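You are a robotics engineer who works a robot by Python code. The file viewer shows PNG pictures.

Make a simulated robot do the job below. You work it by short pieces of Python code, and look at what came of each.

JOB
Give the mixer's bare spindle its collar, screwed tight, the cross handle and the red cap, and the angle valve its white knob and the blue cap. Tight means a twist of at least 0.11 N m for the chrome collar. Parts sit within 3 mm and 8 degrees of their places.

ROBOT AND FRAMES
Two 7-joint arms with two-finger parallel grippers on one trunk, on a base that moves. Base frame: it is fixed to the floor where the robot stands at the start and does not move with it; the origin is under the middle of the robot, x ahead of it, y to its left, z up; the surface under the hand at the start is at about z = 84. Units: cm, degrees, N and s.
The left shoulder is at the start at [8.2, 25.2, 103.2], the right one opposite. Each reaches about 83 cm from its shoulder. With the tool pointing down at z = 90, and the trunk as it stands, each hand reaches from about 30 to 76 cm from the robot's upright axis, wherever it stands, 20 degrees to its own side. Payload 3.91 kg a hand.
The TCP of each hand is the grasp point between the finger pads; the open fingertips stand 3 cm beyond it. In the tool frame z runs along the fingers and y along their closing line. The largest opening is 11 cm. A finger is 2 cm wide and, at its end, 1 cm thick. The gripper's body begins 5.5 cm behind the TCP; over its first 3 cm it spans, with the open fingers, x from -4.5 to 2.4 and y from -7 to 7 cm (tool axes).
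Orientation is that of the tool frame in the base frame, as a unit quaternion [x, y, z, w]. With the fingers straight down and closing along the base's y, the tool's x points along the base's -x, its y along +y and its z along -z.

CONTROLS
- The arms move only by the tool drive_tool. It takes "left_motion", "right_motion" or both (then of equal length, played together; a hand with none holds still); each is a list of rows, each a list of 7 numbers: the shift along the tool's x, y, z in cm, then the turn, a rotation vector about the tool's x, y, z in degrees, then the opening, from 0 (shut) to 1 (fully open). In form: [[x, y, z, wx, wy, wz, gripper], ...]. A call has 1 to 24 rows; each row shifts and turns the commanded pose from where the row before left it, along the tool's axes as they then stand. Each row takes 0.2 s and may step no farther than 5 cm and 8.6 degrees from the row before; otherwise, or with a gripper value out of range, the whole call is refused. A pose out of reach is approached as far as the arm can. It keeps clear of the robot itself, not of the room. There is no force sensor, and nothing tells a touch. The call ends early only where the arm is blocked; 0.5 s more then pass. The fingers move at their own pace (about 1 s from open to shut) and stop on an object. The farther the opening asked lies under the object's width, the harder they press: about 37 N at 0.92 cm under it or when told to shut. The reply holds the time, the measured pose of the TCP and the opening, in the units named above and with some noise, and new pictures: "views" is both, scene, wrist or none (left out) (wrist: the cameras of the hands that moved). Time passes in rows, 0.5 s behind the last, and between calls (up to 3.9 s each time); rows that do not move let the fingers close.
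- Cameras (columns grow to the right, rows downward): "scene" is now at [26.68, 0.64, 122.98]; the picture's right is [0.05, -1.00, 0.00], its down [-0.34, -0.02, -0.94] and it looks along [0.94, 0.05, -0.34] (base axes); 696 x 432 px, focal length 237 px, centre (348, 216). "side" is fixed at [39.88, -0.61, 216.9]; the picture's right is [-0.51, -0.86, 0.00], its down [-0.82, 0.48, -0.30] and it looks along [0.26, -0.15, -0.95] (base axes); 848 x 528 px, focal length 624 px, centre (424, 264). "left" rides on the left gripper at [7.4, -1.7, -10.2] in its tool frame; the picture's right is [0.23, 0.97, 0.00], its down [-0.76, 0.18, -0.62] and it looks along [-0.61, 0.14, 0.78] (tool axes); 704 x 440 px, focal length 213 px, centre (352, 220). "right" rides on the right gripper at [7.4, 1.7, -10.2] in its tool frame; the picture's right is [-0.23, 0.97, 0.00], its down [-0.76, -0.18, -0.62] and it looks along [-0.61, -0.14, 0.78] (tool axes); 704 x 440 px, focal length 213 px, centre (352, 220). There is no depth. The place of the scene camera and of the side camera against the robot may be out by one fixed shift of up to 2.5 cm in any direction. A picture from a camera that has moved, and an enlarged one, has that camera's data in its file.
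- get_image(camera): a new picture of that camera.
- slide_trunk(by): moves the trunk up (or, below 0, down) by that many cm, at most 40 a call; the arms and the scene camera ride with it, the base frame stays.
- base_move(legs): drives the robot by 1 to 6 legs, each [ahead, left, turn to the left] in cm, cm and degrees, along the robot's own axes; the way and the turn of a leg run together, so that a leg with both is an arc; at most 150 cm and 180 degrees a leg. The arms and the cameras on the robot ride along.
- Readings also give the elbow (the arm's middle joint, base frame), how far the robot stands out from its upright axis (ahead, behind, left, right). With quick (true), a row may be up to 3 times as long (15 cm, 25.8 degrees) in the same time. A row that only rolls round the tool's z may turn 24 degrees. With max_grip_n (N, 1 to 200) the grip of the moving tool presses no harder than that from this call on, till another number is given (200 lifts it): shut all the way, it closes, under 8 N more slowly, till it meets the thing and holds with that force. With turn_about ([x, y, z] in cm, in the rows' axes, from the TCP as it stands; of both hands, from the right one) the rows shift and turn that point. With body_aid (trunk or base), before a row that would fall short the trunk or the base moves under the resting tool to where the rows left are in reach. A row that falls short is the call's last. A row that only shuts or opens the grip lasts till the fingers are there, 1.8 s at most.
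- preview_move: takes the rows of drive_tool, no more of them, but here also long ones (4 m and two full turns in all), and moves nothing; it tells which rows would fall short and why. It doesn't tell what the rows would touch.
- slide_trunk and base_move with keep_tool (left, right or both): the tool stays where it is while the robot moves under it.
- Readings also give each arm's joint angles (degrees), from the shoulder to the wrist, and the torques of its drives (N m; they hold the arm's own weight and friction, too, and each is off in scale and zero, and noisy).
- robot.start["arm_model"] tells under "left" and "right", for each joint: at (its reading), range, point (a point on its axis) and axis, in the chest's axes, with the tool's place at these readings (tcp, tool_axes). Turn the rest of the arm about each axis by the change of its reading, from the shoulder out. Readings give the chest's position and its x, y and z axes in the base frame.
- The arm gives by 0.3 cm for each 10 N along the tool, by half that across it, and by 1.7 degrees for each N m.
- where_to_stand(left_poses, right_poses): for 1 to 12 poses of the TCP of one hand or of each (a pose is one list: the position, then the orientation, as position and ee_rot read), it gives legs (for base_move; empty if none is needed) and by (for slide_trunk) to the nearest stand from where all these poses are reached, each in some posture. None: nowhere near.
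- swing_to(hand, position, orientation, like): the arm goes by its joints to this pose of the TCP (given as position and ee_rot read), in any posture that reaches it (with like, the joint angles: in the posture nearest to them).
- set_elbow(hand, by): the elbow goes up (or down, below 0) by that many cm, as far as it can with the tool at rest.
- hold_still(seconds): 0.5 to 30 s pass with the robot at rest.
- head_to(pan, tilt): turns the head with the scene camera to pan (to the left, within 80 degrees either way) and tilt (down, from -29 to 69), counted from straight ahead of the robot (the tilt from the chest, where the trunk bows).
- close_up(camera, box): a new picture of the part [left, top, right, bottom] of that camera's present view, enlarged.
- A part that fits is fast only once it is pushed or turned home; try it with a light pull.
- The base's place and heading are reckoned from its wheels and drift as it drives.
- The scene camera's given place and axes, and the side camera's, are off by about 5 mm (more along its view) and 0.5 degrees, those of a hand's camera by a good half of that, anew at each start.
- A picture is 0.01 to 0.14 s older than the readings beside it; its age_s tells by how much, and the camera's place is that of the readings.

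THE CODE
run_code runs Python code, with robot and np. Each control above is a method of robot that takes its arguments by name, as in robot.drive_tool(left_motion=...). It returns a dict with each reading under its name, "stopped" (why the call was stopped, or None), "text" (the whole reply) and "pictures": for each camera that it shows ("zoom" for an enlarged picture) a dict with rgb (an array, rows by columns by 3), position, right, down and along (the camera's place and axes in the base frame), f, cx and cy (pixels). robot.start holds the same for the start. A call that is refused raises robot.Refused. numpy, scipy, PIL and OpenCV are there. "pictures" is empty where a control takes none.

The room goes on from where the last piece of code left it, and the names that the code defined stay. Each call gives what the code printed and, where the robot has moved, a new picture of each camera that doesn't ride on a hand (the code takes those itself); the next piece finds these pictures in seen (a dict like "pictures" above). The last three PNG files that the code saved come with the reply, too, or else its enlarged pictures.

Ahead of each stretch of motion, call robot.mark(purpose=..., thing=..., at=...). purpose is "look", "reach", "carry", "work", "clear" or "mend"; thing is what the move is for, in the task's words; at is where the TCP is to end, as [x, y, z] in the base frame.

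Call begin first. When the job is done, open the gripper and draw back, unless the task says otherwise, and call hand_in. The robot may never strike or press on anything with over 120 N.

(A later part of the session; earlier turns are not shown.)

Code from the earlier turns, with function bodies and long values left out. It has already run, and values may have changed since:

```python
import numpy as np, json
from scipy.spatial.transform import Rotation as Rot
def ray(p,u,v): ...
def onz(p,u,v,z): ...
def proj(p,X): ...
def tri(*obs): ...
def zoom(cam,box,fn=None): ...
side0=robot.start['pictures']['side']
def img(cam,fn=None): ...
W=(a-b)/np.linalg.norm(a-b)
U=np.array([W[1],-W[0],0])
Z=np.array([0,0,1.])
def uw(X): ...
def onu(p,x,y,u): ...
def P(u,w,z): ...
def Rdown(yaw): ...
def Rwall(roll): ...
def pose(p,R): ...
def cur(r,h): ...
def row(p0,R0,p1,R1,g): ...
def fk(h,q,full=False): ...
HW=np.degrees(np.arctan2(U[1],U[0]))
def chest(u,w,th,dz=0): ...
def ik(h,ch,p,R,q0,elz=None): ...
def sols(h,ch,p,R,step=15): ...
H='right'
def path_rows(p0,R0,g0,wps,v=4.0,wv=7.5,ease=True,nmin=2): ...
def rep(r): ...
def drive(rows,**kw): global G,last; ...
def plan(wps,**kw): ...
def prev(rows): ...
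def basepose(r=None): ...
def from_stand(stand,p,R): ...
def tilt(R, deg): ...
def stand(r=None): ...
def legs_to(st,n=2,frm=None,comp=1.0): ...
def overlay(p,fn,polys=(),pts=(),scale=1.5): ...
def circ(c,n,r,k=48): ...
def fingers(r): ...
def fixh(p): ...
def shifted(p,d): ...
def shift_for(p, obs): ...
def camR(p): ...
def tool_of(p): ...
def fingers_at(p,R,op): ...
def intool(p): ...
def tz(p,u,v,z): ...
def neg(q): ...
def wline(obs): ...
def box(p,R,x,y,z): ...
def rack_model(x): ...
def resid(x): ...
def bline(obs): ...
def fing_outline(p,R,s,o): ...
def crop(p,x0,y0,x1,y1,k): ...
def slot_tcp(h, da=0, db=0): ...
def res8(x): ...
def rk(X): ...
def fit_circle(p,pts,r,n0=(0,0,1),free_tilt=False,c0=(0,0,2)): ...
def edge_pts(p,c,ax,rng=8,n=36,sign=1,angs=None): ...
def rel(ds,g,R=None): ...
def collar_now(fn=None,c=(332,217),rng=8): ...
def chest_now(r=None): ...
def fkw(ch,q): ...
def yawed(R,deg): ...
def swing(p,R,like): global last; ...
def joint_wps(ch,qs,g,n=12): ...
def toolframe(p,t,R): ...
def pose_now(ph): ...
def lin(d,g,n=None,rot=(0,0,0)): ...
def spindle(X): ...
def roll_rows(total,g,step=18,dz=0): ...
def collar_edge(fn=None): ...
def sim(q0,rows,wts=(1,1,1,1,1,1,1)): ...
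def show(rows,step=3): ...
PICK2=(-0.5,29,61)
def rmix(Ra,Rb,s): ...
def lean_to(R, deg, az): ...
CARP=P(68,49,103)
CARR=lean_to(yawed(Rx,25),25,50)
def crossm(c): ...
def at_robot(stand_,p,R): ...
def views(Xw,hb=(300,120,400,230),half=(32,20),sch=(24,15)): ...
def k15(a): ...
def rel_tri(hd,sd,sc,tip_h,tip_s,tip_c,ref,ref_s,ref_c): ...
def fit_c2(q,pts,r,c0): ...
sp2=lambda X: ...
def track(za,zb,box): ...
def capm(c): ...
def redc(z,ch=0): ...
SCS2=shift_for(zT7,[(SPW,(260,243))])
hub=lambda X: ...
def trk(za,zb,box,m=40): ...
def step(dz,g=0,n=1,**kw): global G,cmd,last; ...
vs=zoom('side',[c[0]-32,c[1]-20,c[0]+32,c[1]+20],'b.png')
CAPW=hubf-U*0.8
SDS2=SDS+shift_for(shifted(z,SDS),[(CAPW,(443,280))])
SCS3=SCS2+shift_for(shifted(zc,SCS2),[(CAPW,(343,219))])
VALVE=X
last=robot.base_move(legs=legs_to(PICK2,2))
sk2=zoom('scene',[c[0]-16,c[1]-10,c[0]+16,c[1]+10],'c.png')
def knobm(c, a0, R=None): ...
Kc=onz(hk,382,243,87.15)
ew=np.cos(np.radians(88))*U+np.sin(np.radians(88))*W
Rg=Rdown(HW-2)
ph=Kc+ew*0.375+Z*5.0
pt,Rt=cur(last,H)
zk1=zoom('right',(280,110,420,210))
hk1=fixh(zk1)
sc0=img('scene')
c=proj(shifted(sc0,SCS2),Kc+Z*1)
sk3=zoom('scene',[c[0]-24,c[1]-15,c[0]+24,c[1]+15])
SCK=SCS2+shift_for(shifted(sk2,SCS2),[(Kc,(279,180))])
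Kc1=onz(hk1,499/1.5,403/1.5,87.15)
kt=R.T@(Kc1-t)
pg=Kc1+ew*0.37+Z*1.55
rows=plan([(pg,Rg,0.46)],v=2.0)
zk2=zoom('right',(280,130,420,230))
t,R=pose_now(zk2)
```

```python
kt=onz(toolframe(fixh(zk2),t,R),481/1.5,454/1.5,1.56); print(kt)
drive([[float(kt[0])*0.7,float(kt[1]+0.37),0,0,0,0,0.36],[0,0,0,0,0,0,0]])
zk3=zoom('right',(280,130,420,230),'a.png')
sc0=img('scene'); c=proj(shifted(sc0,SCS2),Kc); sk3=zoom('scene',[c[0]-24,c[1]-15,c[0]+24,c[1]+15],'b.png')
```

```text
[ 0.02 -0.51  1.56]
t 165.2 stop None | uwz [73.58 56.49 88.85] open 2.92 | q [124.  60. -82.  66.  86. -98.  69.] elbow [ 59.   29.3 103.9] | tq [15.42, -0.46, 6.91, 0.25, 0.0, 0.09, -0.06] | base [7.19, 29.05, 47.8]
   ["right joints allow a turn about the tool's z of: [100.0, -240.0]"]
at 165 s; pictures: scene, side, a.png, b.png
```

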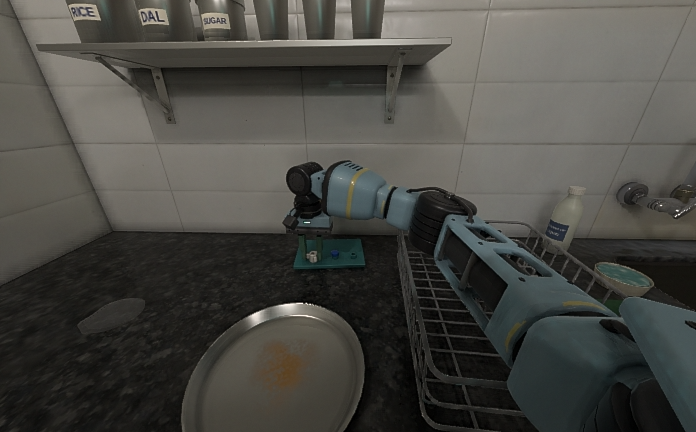

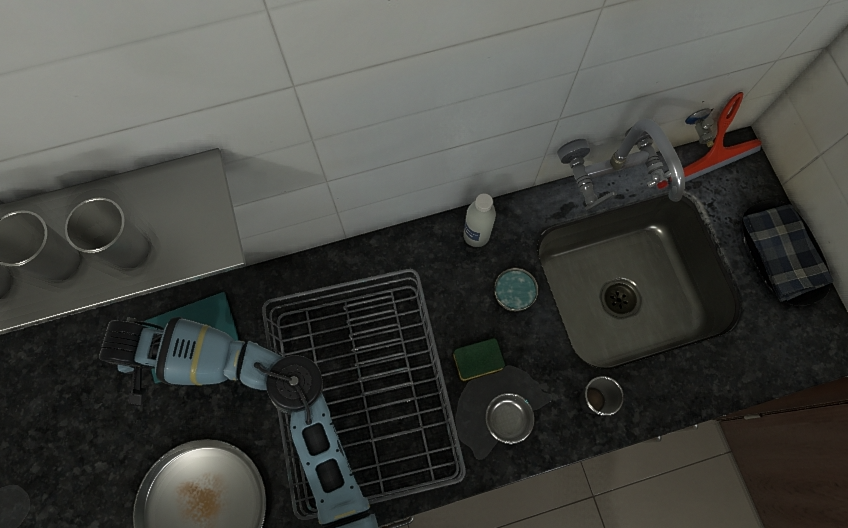

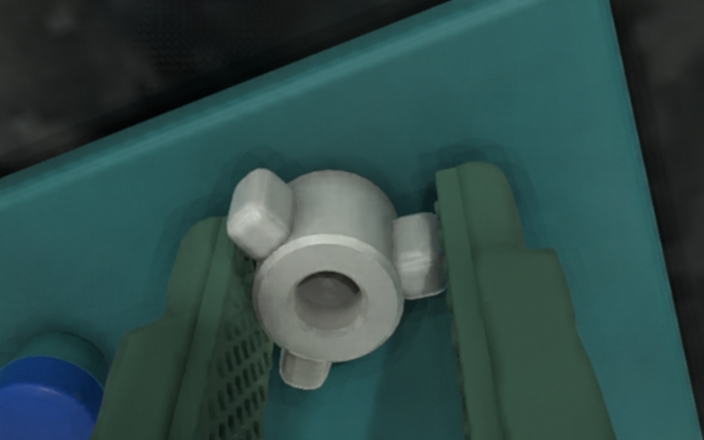

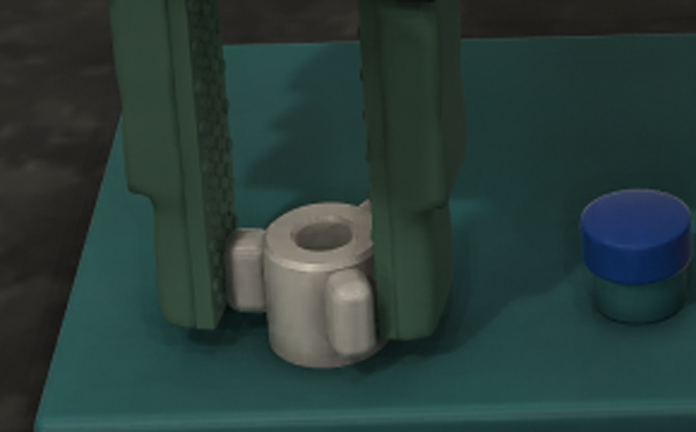

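```python
pc,Rc=from_stand(PICK2,CARP,CARR); pt,Rt=cur(last,H)
rows=plan([(pt+Z*2.5,Rt,0),(pt-U*1.5+[0,0,6.5],rmix(Rt,Rc,0.2),0),(pc,Rc,0)]); show(rows)
robot.mark(purpose='carry',thing='white knob',at=[float(x) for x in VALVE-U*2.7])
drive(rows)
zk4=zoom('right',(280,130,420,230),'a.png'); print(trk(zk3,zk4,(255,230,400,360)))
print(last['stands out'])
q0=np.array(last['right_joint angles'])
for st in [(-0.7,-18,8),(-0.7,-20,10),(-0.7,-22,10),(-0.7,-22,13),(-0.7,-24,13),(-0.7,-24,16)]:
    ch=chest(*st); p0,R0,E0,_=fkw(ch,q0); tg=VALVE-U*2.7-W*0.0
    rr=path_rows(p0,R0,0,[(P(71,-67,99.0),rmix(R0,Rwall(0),0.8),0),(tg-U*4,Rwall(0),0),(tg,Rwall(0),0)])
    qs=sim(q0,rr); Es=np.array([uw(fkw(ch,q)[2]) for q in qs])
    print(st,'start',uw(p0).round(0),'elbow0',uw(E0).round(0),'min w',Es[:,1].min().round(1),'min z',Es[:,2].min().round(1),'q end',qs[-1].round(),qs[-4].round(),'E',Es[-1].round(0))
```

```text
2 [ 130.   64.  -79.   76.   85. -101.   70.] tcp [71.6 56.4 96.3] elbow [ 59.3  27.2 106.2] wrist [ 70.  55. 115.]
    5 [135.  77. -74.  99.  84. -97.  67.] tcp [ 68.2  52.2 102.6] elbow [ 58.7  19.3 106.4] wrist [ 63.  47. 120.]
    6 [135.  80. -74. 102.  84. -96.  66.] tcp [ 67.8  51.3 103. ] elbow [ 58.5  17.9 106.2] wrist [ 63.  45. 120.]
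    min elbow z 104.5
t 167.1 stop None | uwz [ 67.72  51.22 103.  ] open 2.92 | q [134.  79. -72. 102.  83. -96.  67.] elbow [ 58.6  17.9 106.2] | tq [9.85, -3.04, 7.41, -0.89, -0.08, 0.45, -0.07] | base [7.19, 29.05, 47.9]
   ["right joints allow a turn about the tool's z of: [100.0, -230.0]"]
[-0.7  0.5]
[54.0, 31.6, 54.9, 63.9]
(-0.7, -18, 8) start [ 57. -60. 102.] elbow0 [ 24. -72. 106.] min w -74.1 min z 98.1 q end [105.  60. -68.  57. -11.  -4.  89.] [111.  78. -80.  86.  12. -18.  80.] E [ 33. -66.  98.]
(-0.7, -20, 10) start [ 58. -60. 102.] elbow0 [ 26. -73. 106.] min w -75.5 min z 98.8 q end [106.  64. -71.  63. -18.  -8. 100.] [113.  81. -83.  90.   8. -21.  85.] E [ 33. -69.  99.]
(-0.7, -22, 10) start [ 58. -62. 102.] elbow0 [ 26. -75. 106.] min w -77.4 min z 99.0 q end [107.  64. -74.  66. -17. -12. 100.] [113.  80. -82.  92.   7. -25.  86.] E [ 34. -71.  99.]
(-0.7, -22, 13) start [ 60. -59. 102.] elbow0 [ 29. -74. 106.] min w -76.8 min z 100.2 q end [110.  70. -80.  70. -23. -13. 110.] [117.  85. -87.  94.   5. -24.  89.] E [ 34. -71. 100.]
(-0.7, -24, 13) start [ 60. -61. 102.] elbow0 [ 29. -76. 106.] min w -78.6 min z 100.3 q end [110.  69. -81.  72. -20. -16. 107.] [116.  84. -86.  97.   5. -27.  89.] E [ 34. -73. 100.]
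(-0.7, -24, 16) start [ 62. -58. 102.] elbow0 [ 32. -74. 106.] min w -78.0 min z 101.6 q end [116.  75. -89.  75. -25. -18. 115.] [121.  90. -92.  98.   3. -26.  91.] E [ 34. -73. 102.]
at 167 s; pictures: scene, side, a.png
```

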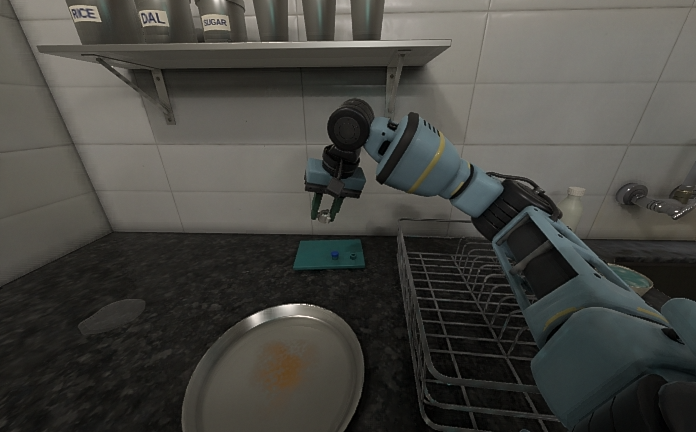

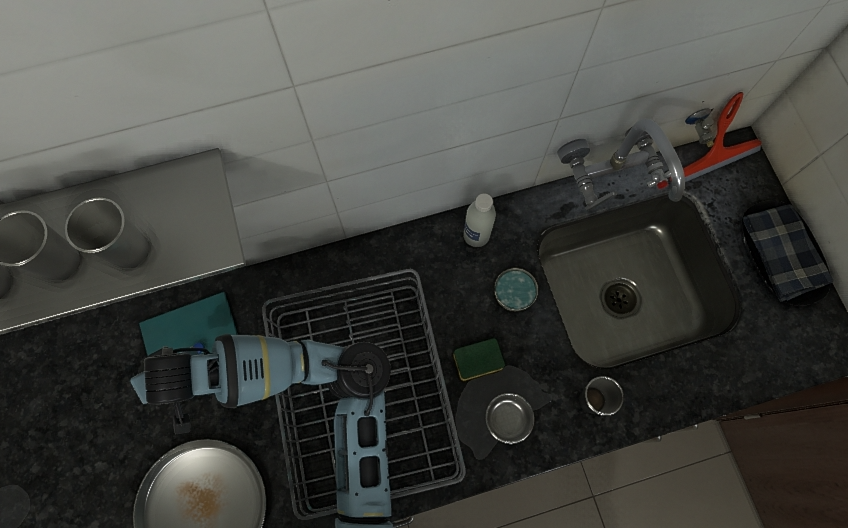

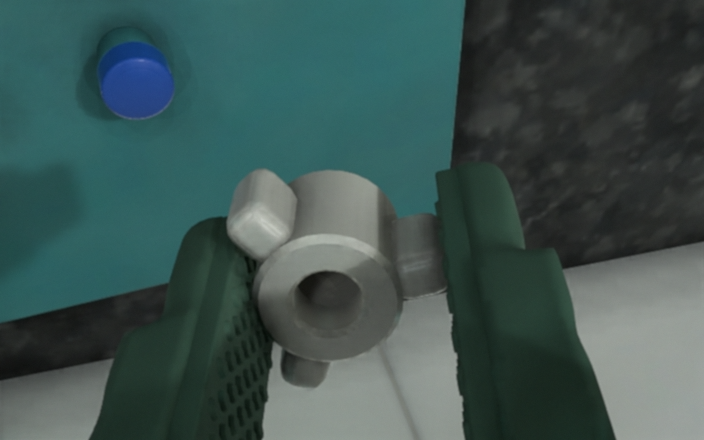

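```python
VAL=(-0.7,-22,14)
last=robot.base_move(legs=legs_to(VAL,2)); rep(last); print(stand(),last['stands out'])
zk5=zoom('right',(280,130,420,230),'a.png'); print(trk(zk3,zk5,(255,230,400,360)))
sc0=img('scene'); c=proj(shifted(sc0,SCS3),VALVE); print(c); c2=proj(shifted(sc0,SCS3),CAPW); print(c2)
m=(c+c2)/2
vc=zoom('scene',[m[0]-40,m[1]-25,m[0]+40,m[1]+25],'b.png')
```

```text
t 171.6 stop None | uwz [ 60.74 -59.85 103.  ] open 2.92 | q [134.  79. -72. 102.  84. -96.  67.] elbow [ 29.3 -74.9 106.4] | tq [9.97, -2.83, 7.54, -0.85, -0.24, 0.48, -0.02] | base [-5.56, -22.46, -0.7]
[  0.17 -23.14  13.62] [54.1, 31.6, 54.9, 63.8]
[0.7 0. ]
[296.47 196.95]
[264.19 211.33]
at 172 s; pictures: scene, side, a.png, b.png
```

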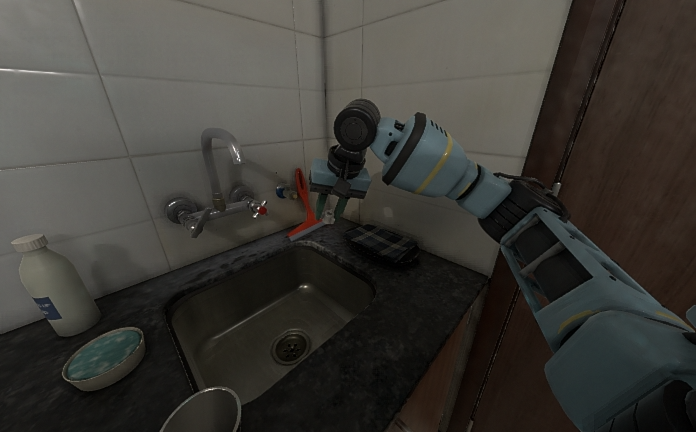

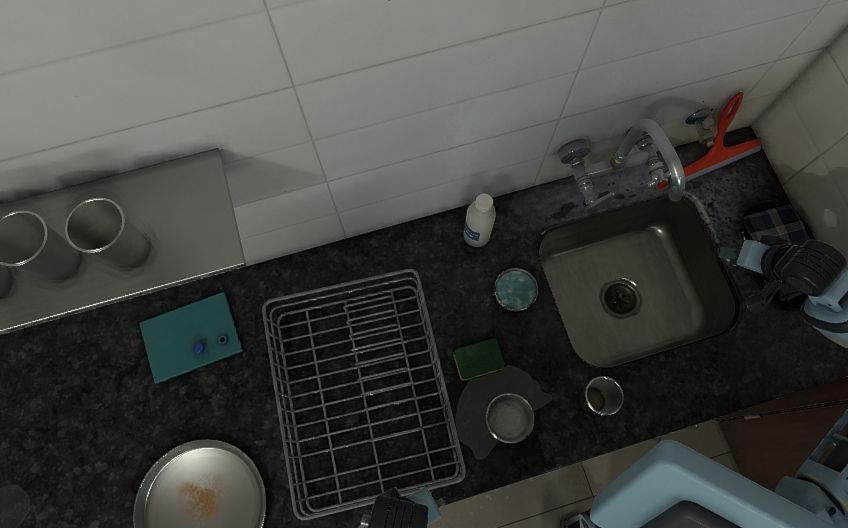

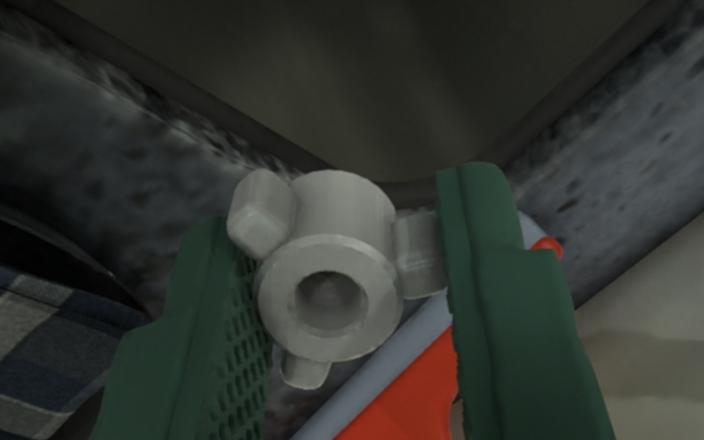

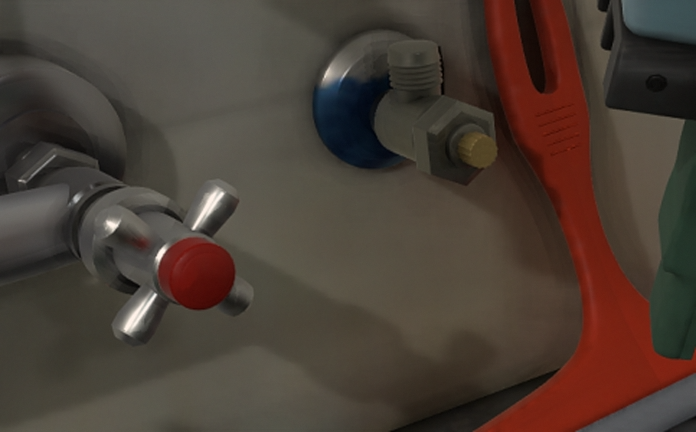

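```python
sv=shifted(vc,SCS3)
print('cap',uw(onz(sv,201,275,98.58)),uw(onu(sv,201,275,79.6)),'valve',uw(onz(sv,482,152,97.61)),uw(onu(sv,482,152,85.87)))
c=proj(shifted(side0,SDS2),VALVE); vs2=zoom('side',[c[0]-56,c[1]-50,c[0]+72,c[1]+30],'a.png')
c=proj(shifted(sc0,SCS3),VALVE); vc2=zoom('scene',[c[0]-56,c[1]-35,c[0]+72,c[1]+45],'b.png')
```

```text
cap [ 80.17 -53.25  98.58] [ 79.6  -53.01  98.82] valve [ 86.39 -67.32  97.61] [ 85.87 -67.    97.82]
at 172 s; pictures: a.png, b.png
```

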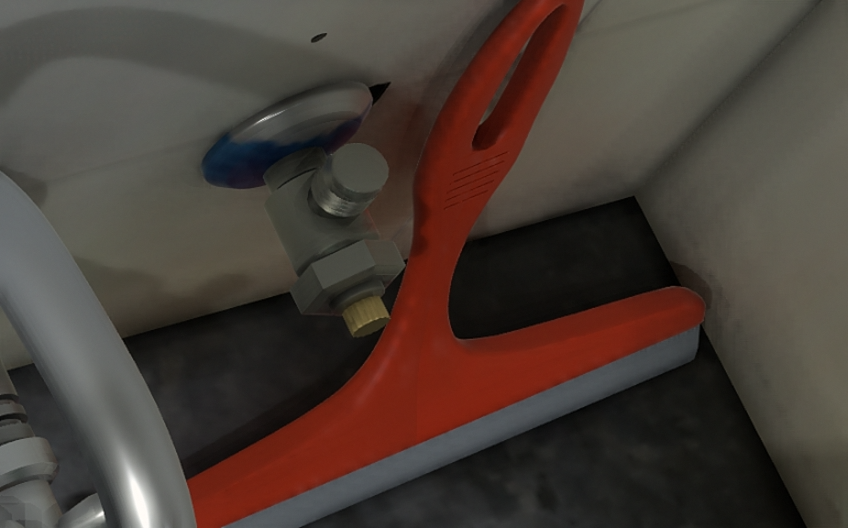

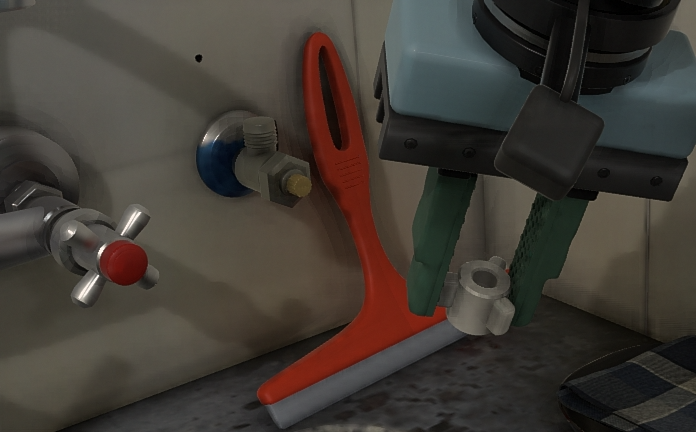

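```python
V1=onz(sv,482,152,97.65)
SDS3=SDS2+(V1-VALVE)
a=shifted(vs2,SDS3); b=shifted(vc2,SCS3)
for n,pa,pb in [('valve',(371,326),(302,187)),('ribs',(473,181),(347,174)),('slot end',(482,149),(339,150)),('rib left',(453,175),(337,171)),('neck',(424,300),(380,285))]:
    X,e=tri((a,*pa),(b,*pb)); print(n,uw(X),e)
# knob in the tool frame
def knobt(c,a0=90,n=(0,0,1)):
    n=np.array(n,float); n/=np.linalg.norm(n); c=np.array(c,float)
    out=[circ(c+n*0.08,n,1.15),circ(c,n,0.58),circ(c+n*2.1,n,1.15)]
    for k in range(3):
        a=np.radians(a0+120*k); e=np.array([np.cos(a),np.sin(a),0]); e-=n*(e@n); m=np.cross(n,e)
        out.append([c+e*1.15+m*.33+n*.15,c+e*1.9+m*.33+n*.15,c+e*1.9-m*.33+n*.15,c+e*1.15-m*.33+n*.15,c+e*1.9-m*.33+n*.15,c+e*1.9-m*.33+n*1.45,c+e*1.9+m*.33+n*1.45,c+e*1.9+m*.33+n*.15])
    return out
hd=intool(zk5)
print(onz(hd,330,303,1.7))
t,R=pose_now(zk5)
c=proj(shifted(sc0,SCS3),t+R@np.array([0,0,2.5])); kc=zoom('scene',[c[0]-20,c[1]-12.5,c[0]+20,c[1]+12.5])
KT=np.array([0.0,-0.37,1.7]); KT=onz(hd,330,303,1.7)
overlay(hd,'a.png',knobt(KT)+fingers_at(np.zeros(3),np.eye(3),2.92+0.12))
overlay(toolframe(shifted(kc,SCS3),t,R),'b.png',knobt(KT)+fingers_at(np.zeros(3),np.eye(3),2.92+0.12))
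```

```text
valve [ 86.34 -67.29  97.63] [0.02, 0.02]
ribs [ 91.07 -73.78  95.84] [0.17, 0.17]
slot end [ 91.41 -73.48  97.47] [0.13, 0.13]
rib left [ 91.35 -73.13  96.1 ] [0.11, 0.11]
neck [ 90.68 -75.7   87.43] [0.37, 0.37]
[-0.08 -0.35  1.7 ]
at 172 s; pictures: a.png, b.png
```

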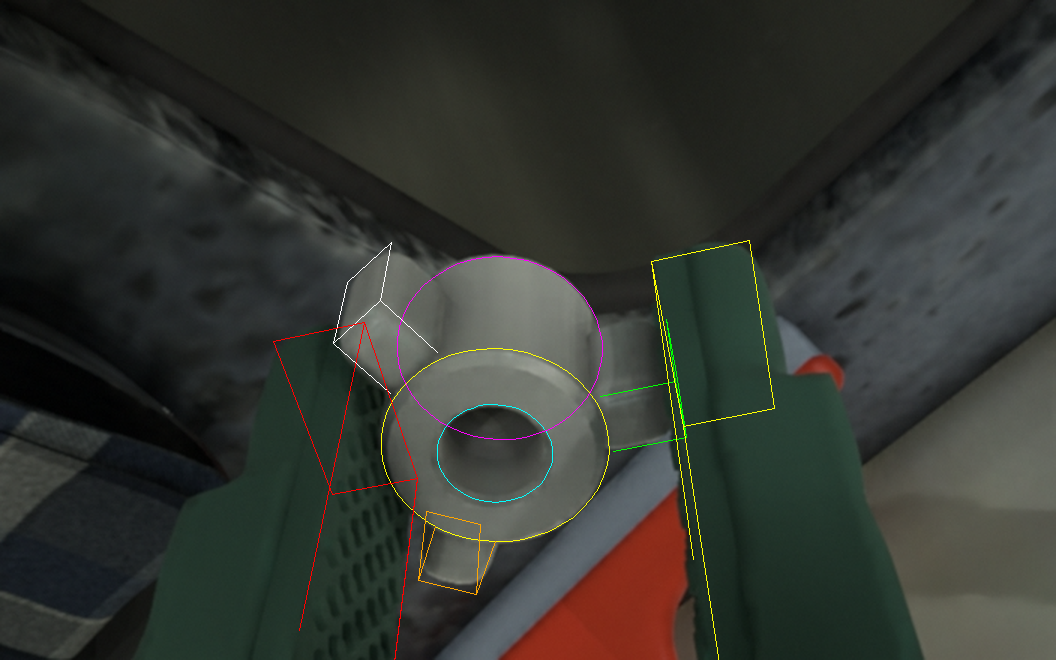

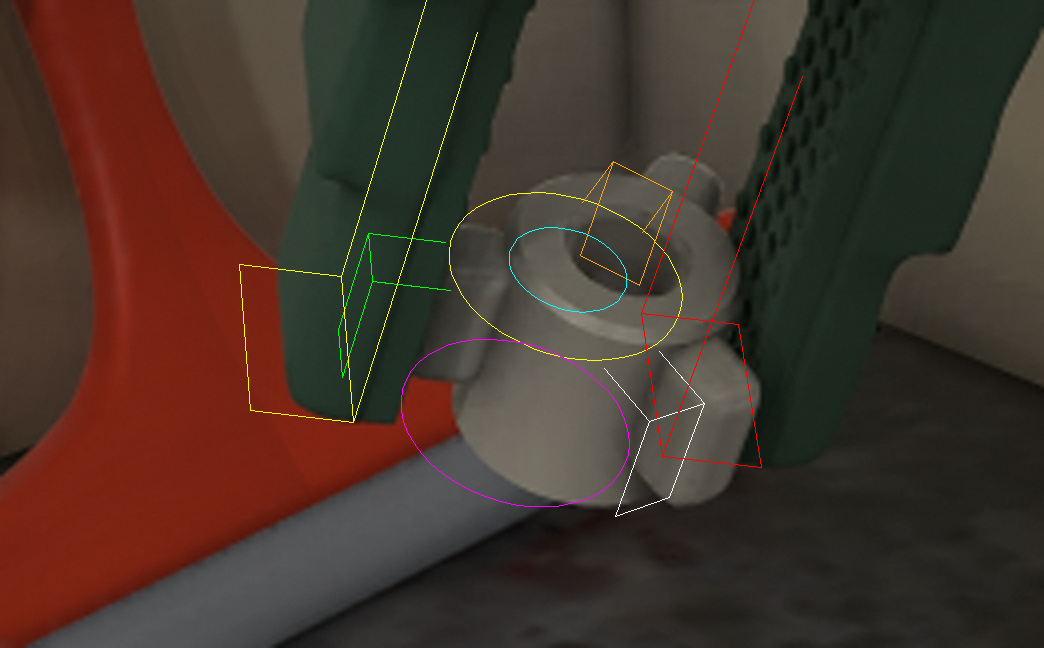

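```python
Rp=Rwall(0); pt,Rt=cur(last,H)
KB=KT+np.array([0,0,2.12])
tg=V1-Rp@(KB+np.array([0,0,2.6]))
rows=plan([(P(72,-66.3,99.0),rmix(Rt,Rp,0.8),0),(tg,Rp,0)]); show(rows,2); prev(rows)
robot.mark(purpose='carry',thing='white knob',at=[float(x) for x in V1-Rp@(KB-np.array([0,0,0.8]))])
drive(rows)
SDS=SDS3; SCS=SCS3
hd,sd,sc,t,R=views(V1-U*2,hb=(280,90,440,220),half=(48,30),sch=(32,20))
Vt=R.T@(V1-t); print('valve in tool',Vt,'knob bottom',KB)
def spm(c): return [circ(c,[0,0,1],0.55),circ(np.array(c)+[0,0,0.8],[0,0,1],0.55)]
for p_,fn in ((hd,'a.png'),(sd,'b.png'),(sc,'c.png')): overlay(p_,fn,knobt(KT)[:3]+spm(Vt))
```

```text
1 [132.  83. -73. 106.  78. -89.  65.] tcp [ 61.4 -60.9 102.6] elbow [ 28.  -75.9 105.7] wrist [ 51. -61. 119.]
    3 [129.  88. -75. 111.  68. -75.  61.] tcp [ 63.3 -62.7 101.7] elbow [ 25.4 -77.  105. ] wrist [ 50. -61. 115.]
    5 [125.  91. -79. 112.  55. -58.  61.] tcp [ 66.3 -64.2 100.7] elbow [ 24.  -77.5 104.5] wrist [ 50. -63. 111.]
    7 [121.  90. -84. 107.  36. -41.  68.] tcp [ 70.  -65.6  99.6] elbow [ 24.3 -77.4 104. ] wrist [ 52. -64. 106.]
    9 [115.  85. -87.  96.   4. -26.  90.] tcp [ 75.3 -66.7  98.3] elbow [ 27.4 -76.2 103.1] wrist [ 56. -66. 101.]
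    11 [108.  77. -81.  82. -21. -20. 110.] tcp [ 80.  -66.9  97.6] elbow [ 31.2 -74.1 101.4] wrist [ 61. -67.  98.]
    min elbow z 101.4
12 rows: every row is in reach
t 174.4 stop None | uwz [ 79.85 -66.95  97.61] open 2.92 | q [108.  77. -81.  82. -22. -20. 110.] elbow [ 31.1 -74.5 101.3] | tq [12.58, 5.14, 8.11, 0.42, -0.23, -0.26, -0.1] | base [-5.58, -22.49, -0.8]
   ["right joints allow a turn about the tool's z of: [320.0, -310.0]"]
valve in tool [-0.07 -0.33  6.45] knob bottom [-0.08 -0.35  3.82]
at 174 s; pictures: scene, side, a.png, b.png, c.png
```

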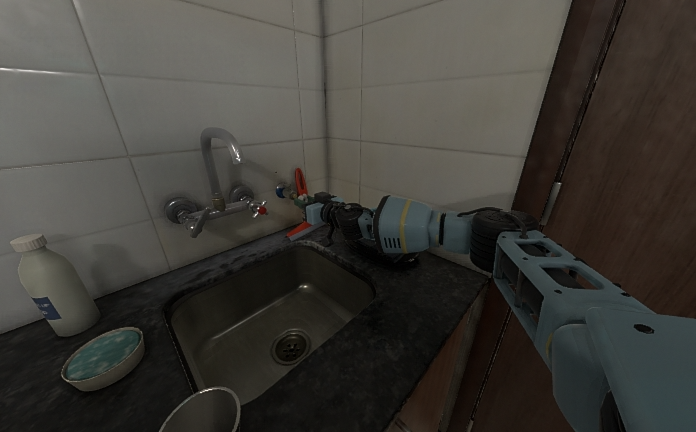

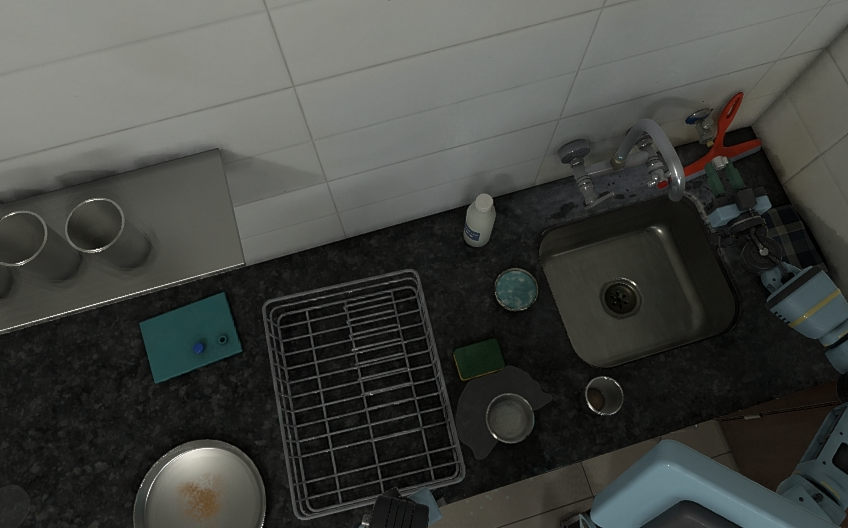

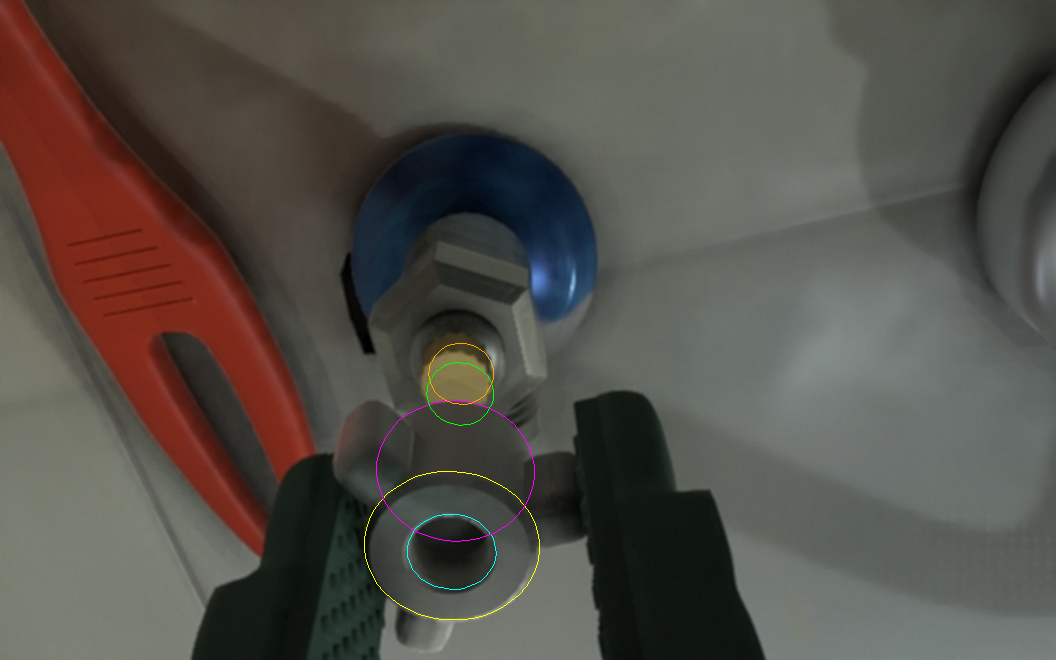

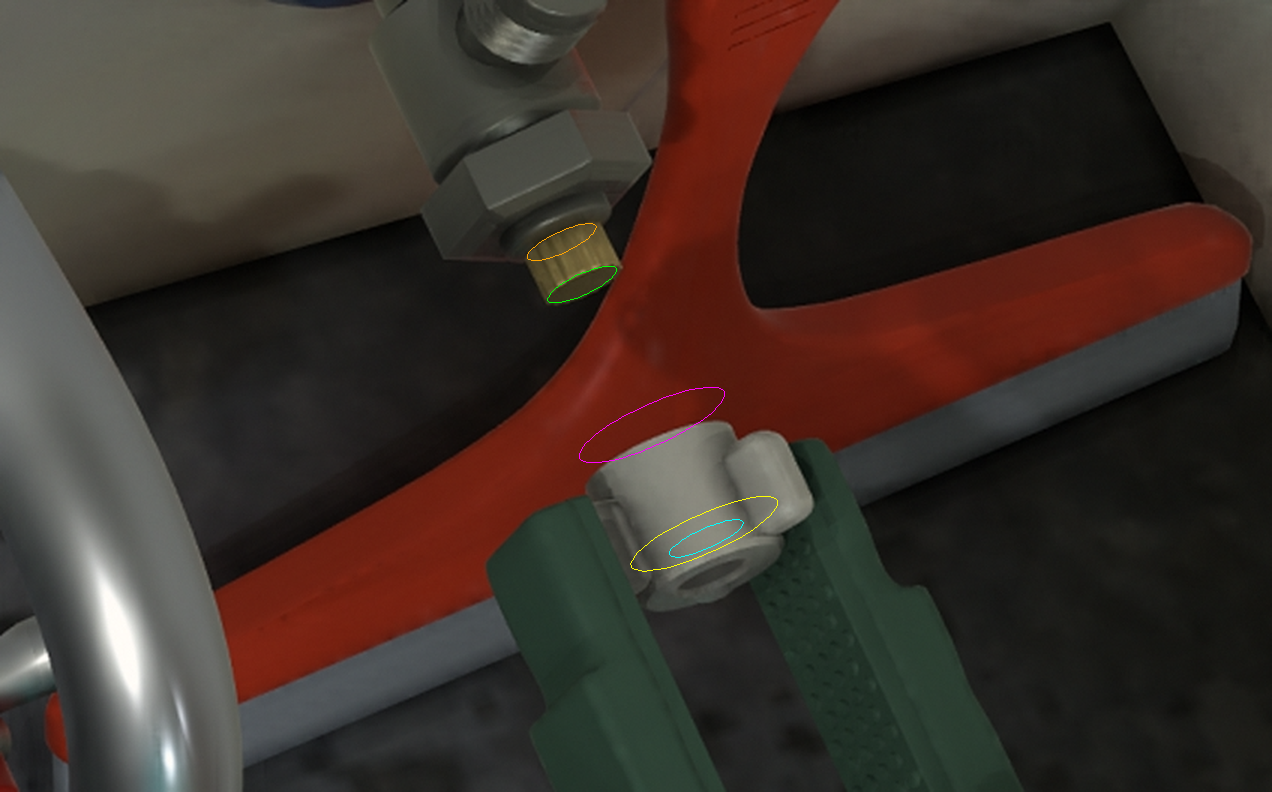

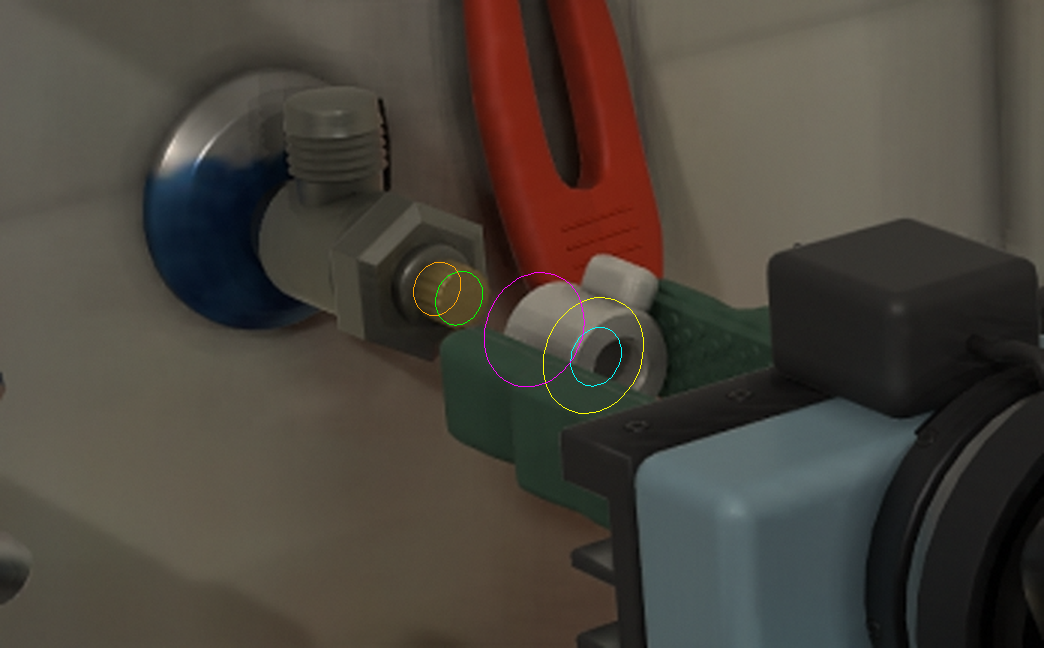

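```python
sd2=shifted(sd,shift_for(sd,[(KT,k15((714,574)))])); sc2=shifted(sc,shift_for(sc,[(KT,k15((618,366)))]))
zh=zoom('right',(322,148,378,183)); h2=intool(zh)
X,e=tri((hd,*k15((459,391))),(sd2,*k15((583,286)))); print('hand+side',X,e)
X2,e=tri((sc2,*k15((466,300))),(sd2,*k15((583,286)))); print('scene+side',X2,e)
X3,e=tri((hd,*k15((459,391))),(sc2,*k15((466,300))),(sd2,*k15((583,286)))); print('all',X3,e)
def hexm(c,z,r=1.62,a0=0): return [[np.array([c[0]+r*np.cos(a),c[1]+r*np.sin(a),c[2]+z]) for a in np.radians(a0+60*np.arange(7))]]
for p_,fn in ((h2,'a.png'),(sd2,'b.png'),(sc2,'c.png')): overlay(p_,fn,knobt(KT)[:3]+[circ(X,[0,0,1],0.58),circ(X+[0,0,0.8],[0,0,1],0.58),[X-np.array([0,0,8]),X+np.array([0,0,7])]])
```

```text
hand+side [-0.23 -0.39  6.99] [0.02, 0.02]
scene+side [-0.07 -0.43  7.06] [0.04, 0.04]
all [-0.17 -0.38  6.97] [0.06, 0.09, 0.04]
at 174 s; pictures: a.png, b.png, c.png
```

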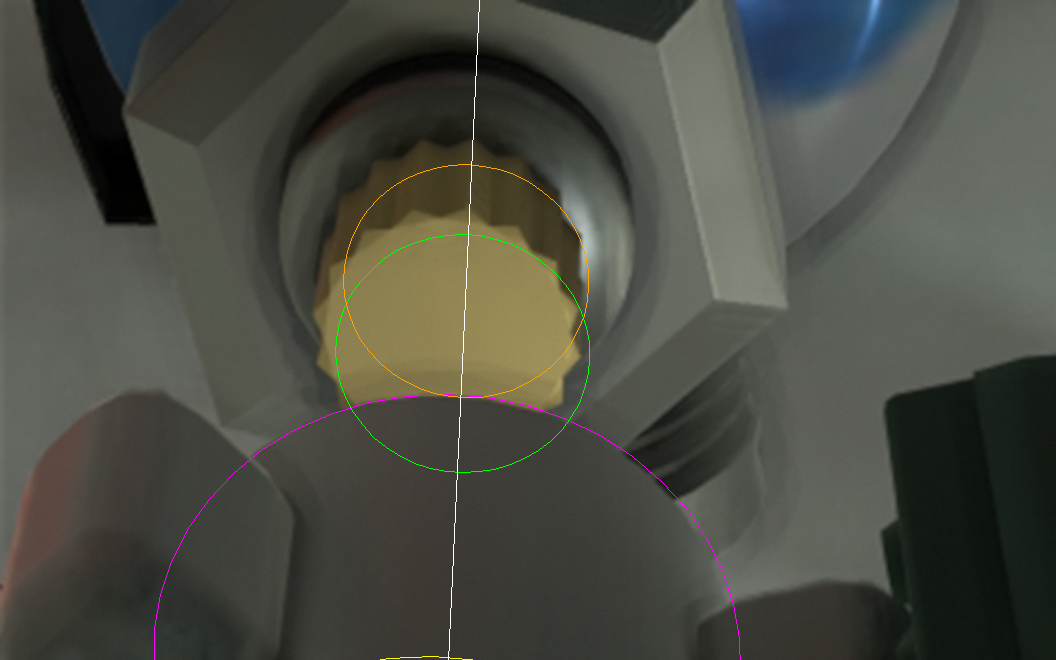

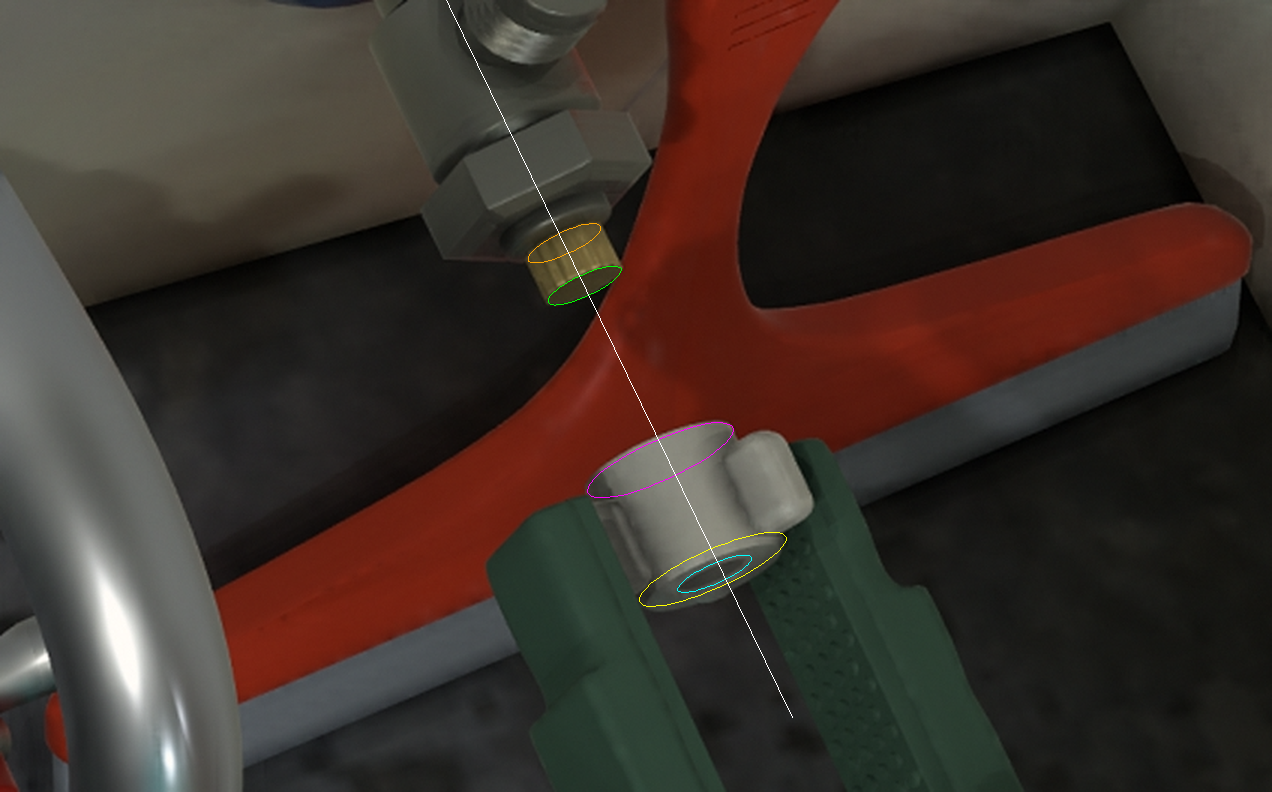

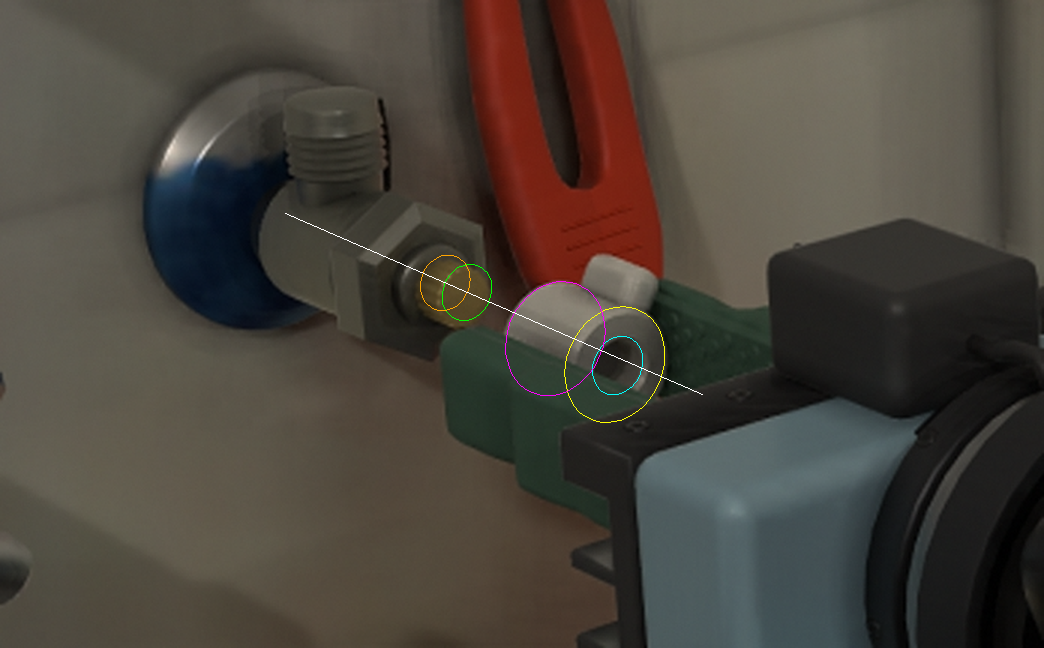

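```python
X,e=tri((h2,*k15((448,336))),(sd2,*k15((583,286)))); print('hand+side',X,e)
X3,e=tri((h2,*k15((448,336))),(sc2,*k15((466,300))),(sd2,*k15((583,286)))); print('all',X3,e)
Xv=(X+X3)/2; VW=t+R@Xv
d=Xv-KB-np.array([0,0,0.4]); print(d)
dR=Rot.from_matrix(R.T@Rp).as_rotvec(degrees=True); print(dR)
drive([[float(x) for x in d*s]+[0,0,0,0] for s in (0.35,0.4,0.25)])
hd,sd,sc,t,R=views(VW,hb=(300,130,400,193),half=(32,20),sch=(24,15))
print('valve in tool',R.T@(VW-t))
for p_,fn in ((hd,'a.png'),(sd,'b.png'),(sc,'c.png')): overlay(p_,fn,[])
```

```text
hand+side [-0.13 -0.44  7.03] [0.0, 0.0]
all [-0.1  -0.42  7.03] [0.03, 0.06, 0.03]
[-0.04 -0.08  2.81]
[ 0.02  0.11 -0.25]
t 175.8 stop None | uwz [ 82.75 -67.09  97.62] open 2.92 | q [108.  71. -79.  74. -22. -17. 110.] elbow [ 33.6 -72.5 100.6] | tq [13.83, 4.24, 7.52, -0.37, -0.15, -0.27, -0.18] | base [-5.58, -22.49, -0.8]
   ["right joints allow a turn about the tool's z of: [310.0, -320.0]"]
valve in tool [-0.1  -0.26  4.05]
at 176 s; pictures: scene, side, a.png, b.png, c.png
```

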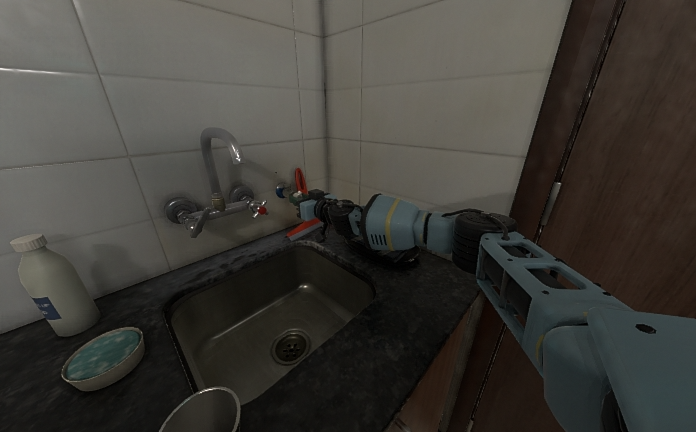

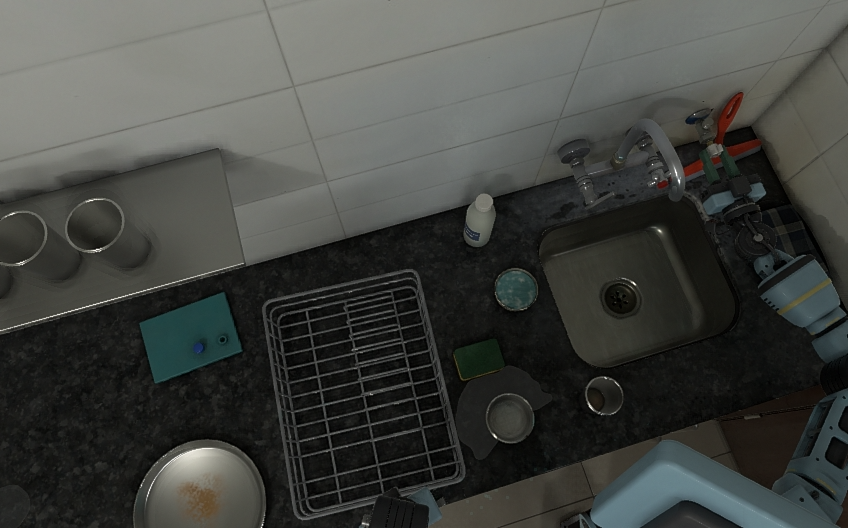

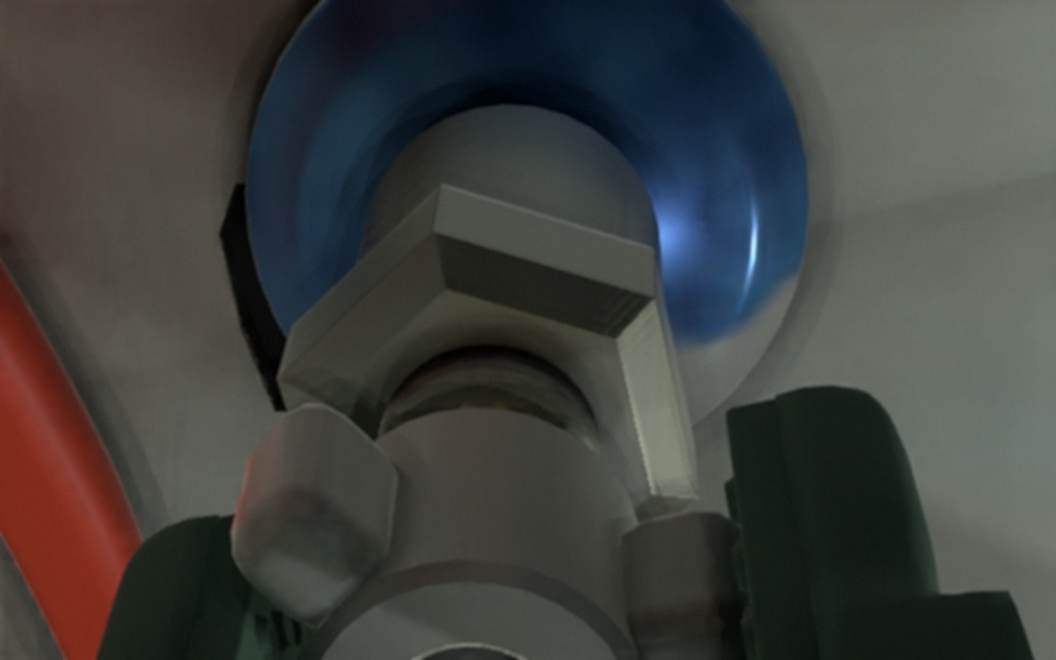

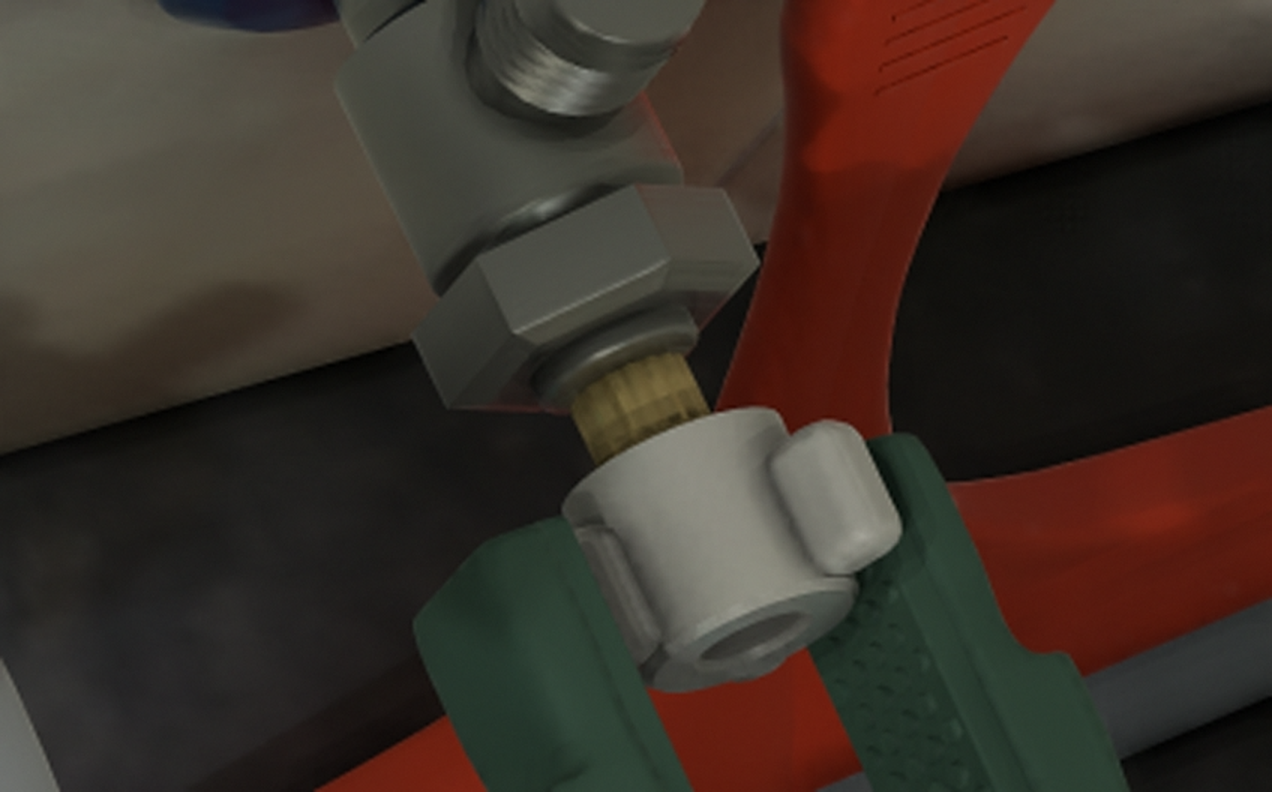

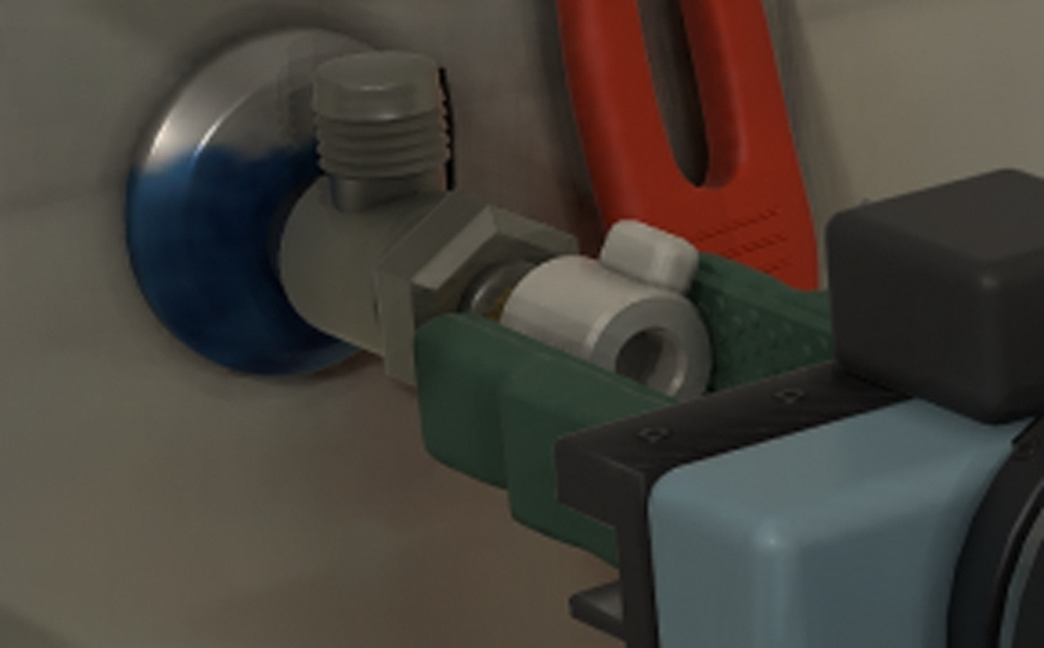

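```python
ds=shift_for(sd,[(KT,k15((755,637)))]); dc=shift_for(sc,[(KT,k15((652,362)))])
sd2=shifted(sd,ds); sc2=shifted(sc,dc)
vs_t=shifted(toolframe(shifted(vs,SDS),t,R),ds); vc_t=shifted(toolframe(shifted(vc,SCS),t,R),dc)
X,e=tri((vs_t,452,298),(vc_t,482,152)); print(X,e,'offset',X-KB)
# hand camera: centre of the gland ring, from its visible arc
for p_,fn in ((hd,'a.png'),(sd2,'b.png'),(sc2,'c.png')): overlay(p_,fn,knobt(KT)[:3]+[circ(X,[0,0,1],0.6),circ(X+[0,0,0.85],[0,0,1],0.6),circ(X+[0,0,1.2],[0,0,1],0.88)])
```

```text
[-0.01 -0.21  4.14] [0.11, 0.11] offset [0.07 0.14 0.32]
at 176 s; pictures: a.png, b.png, c.png
```

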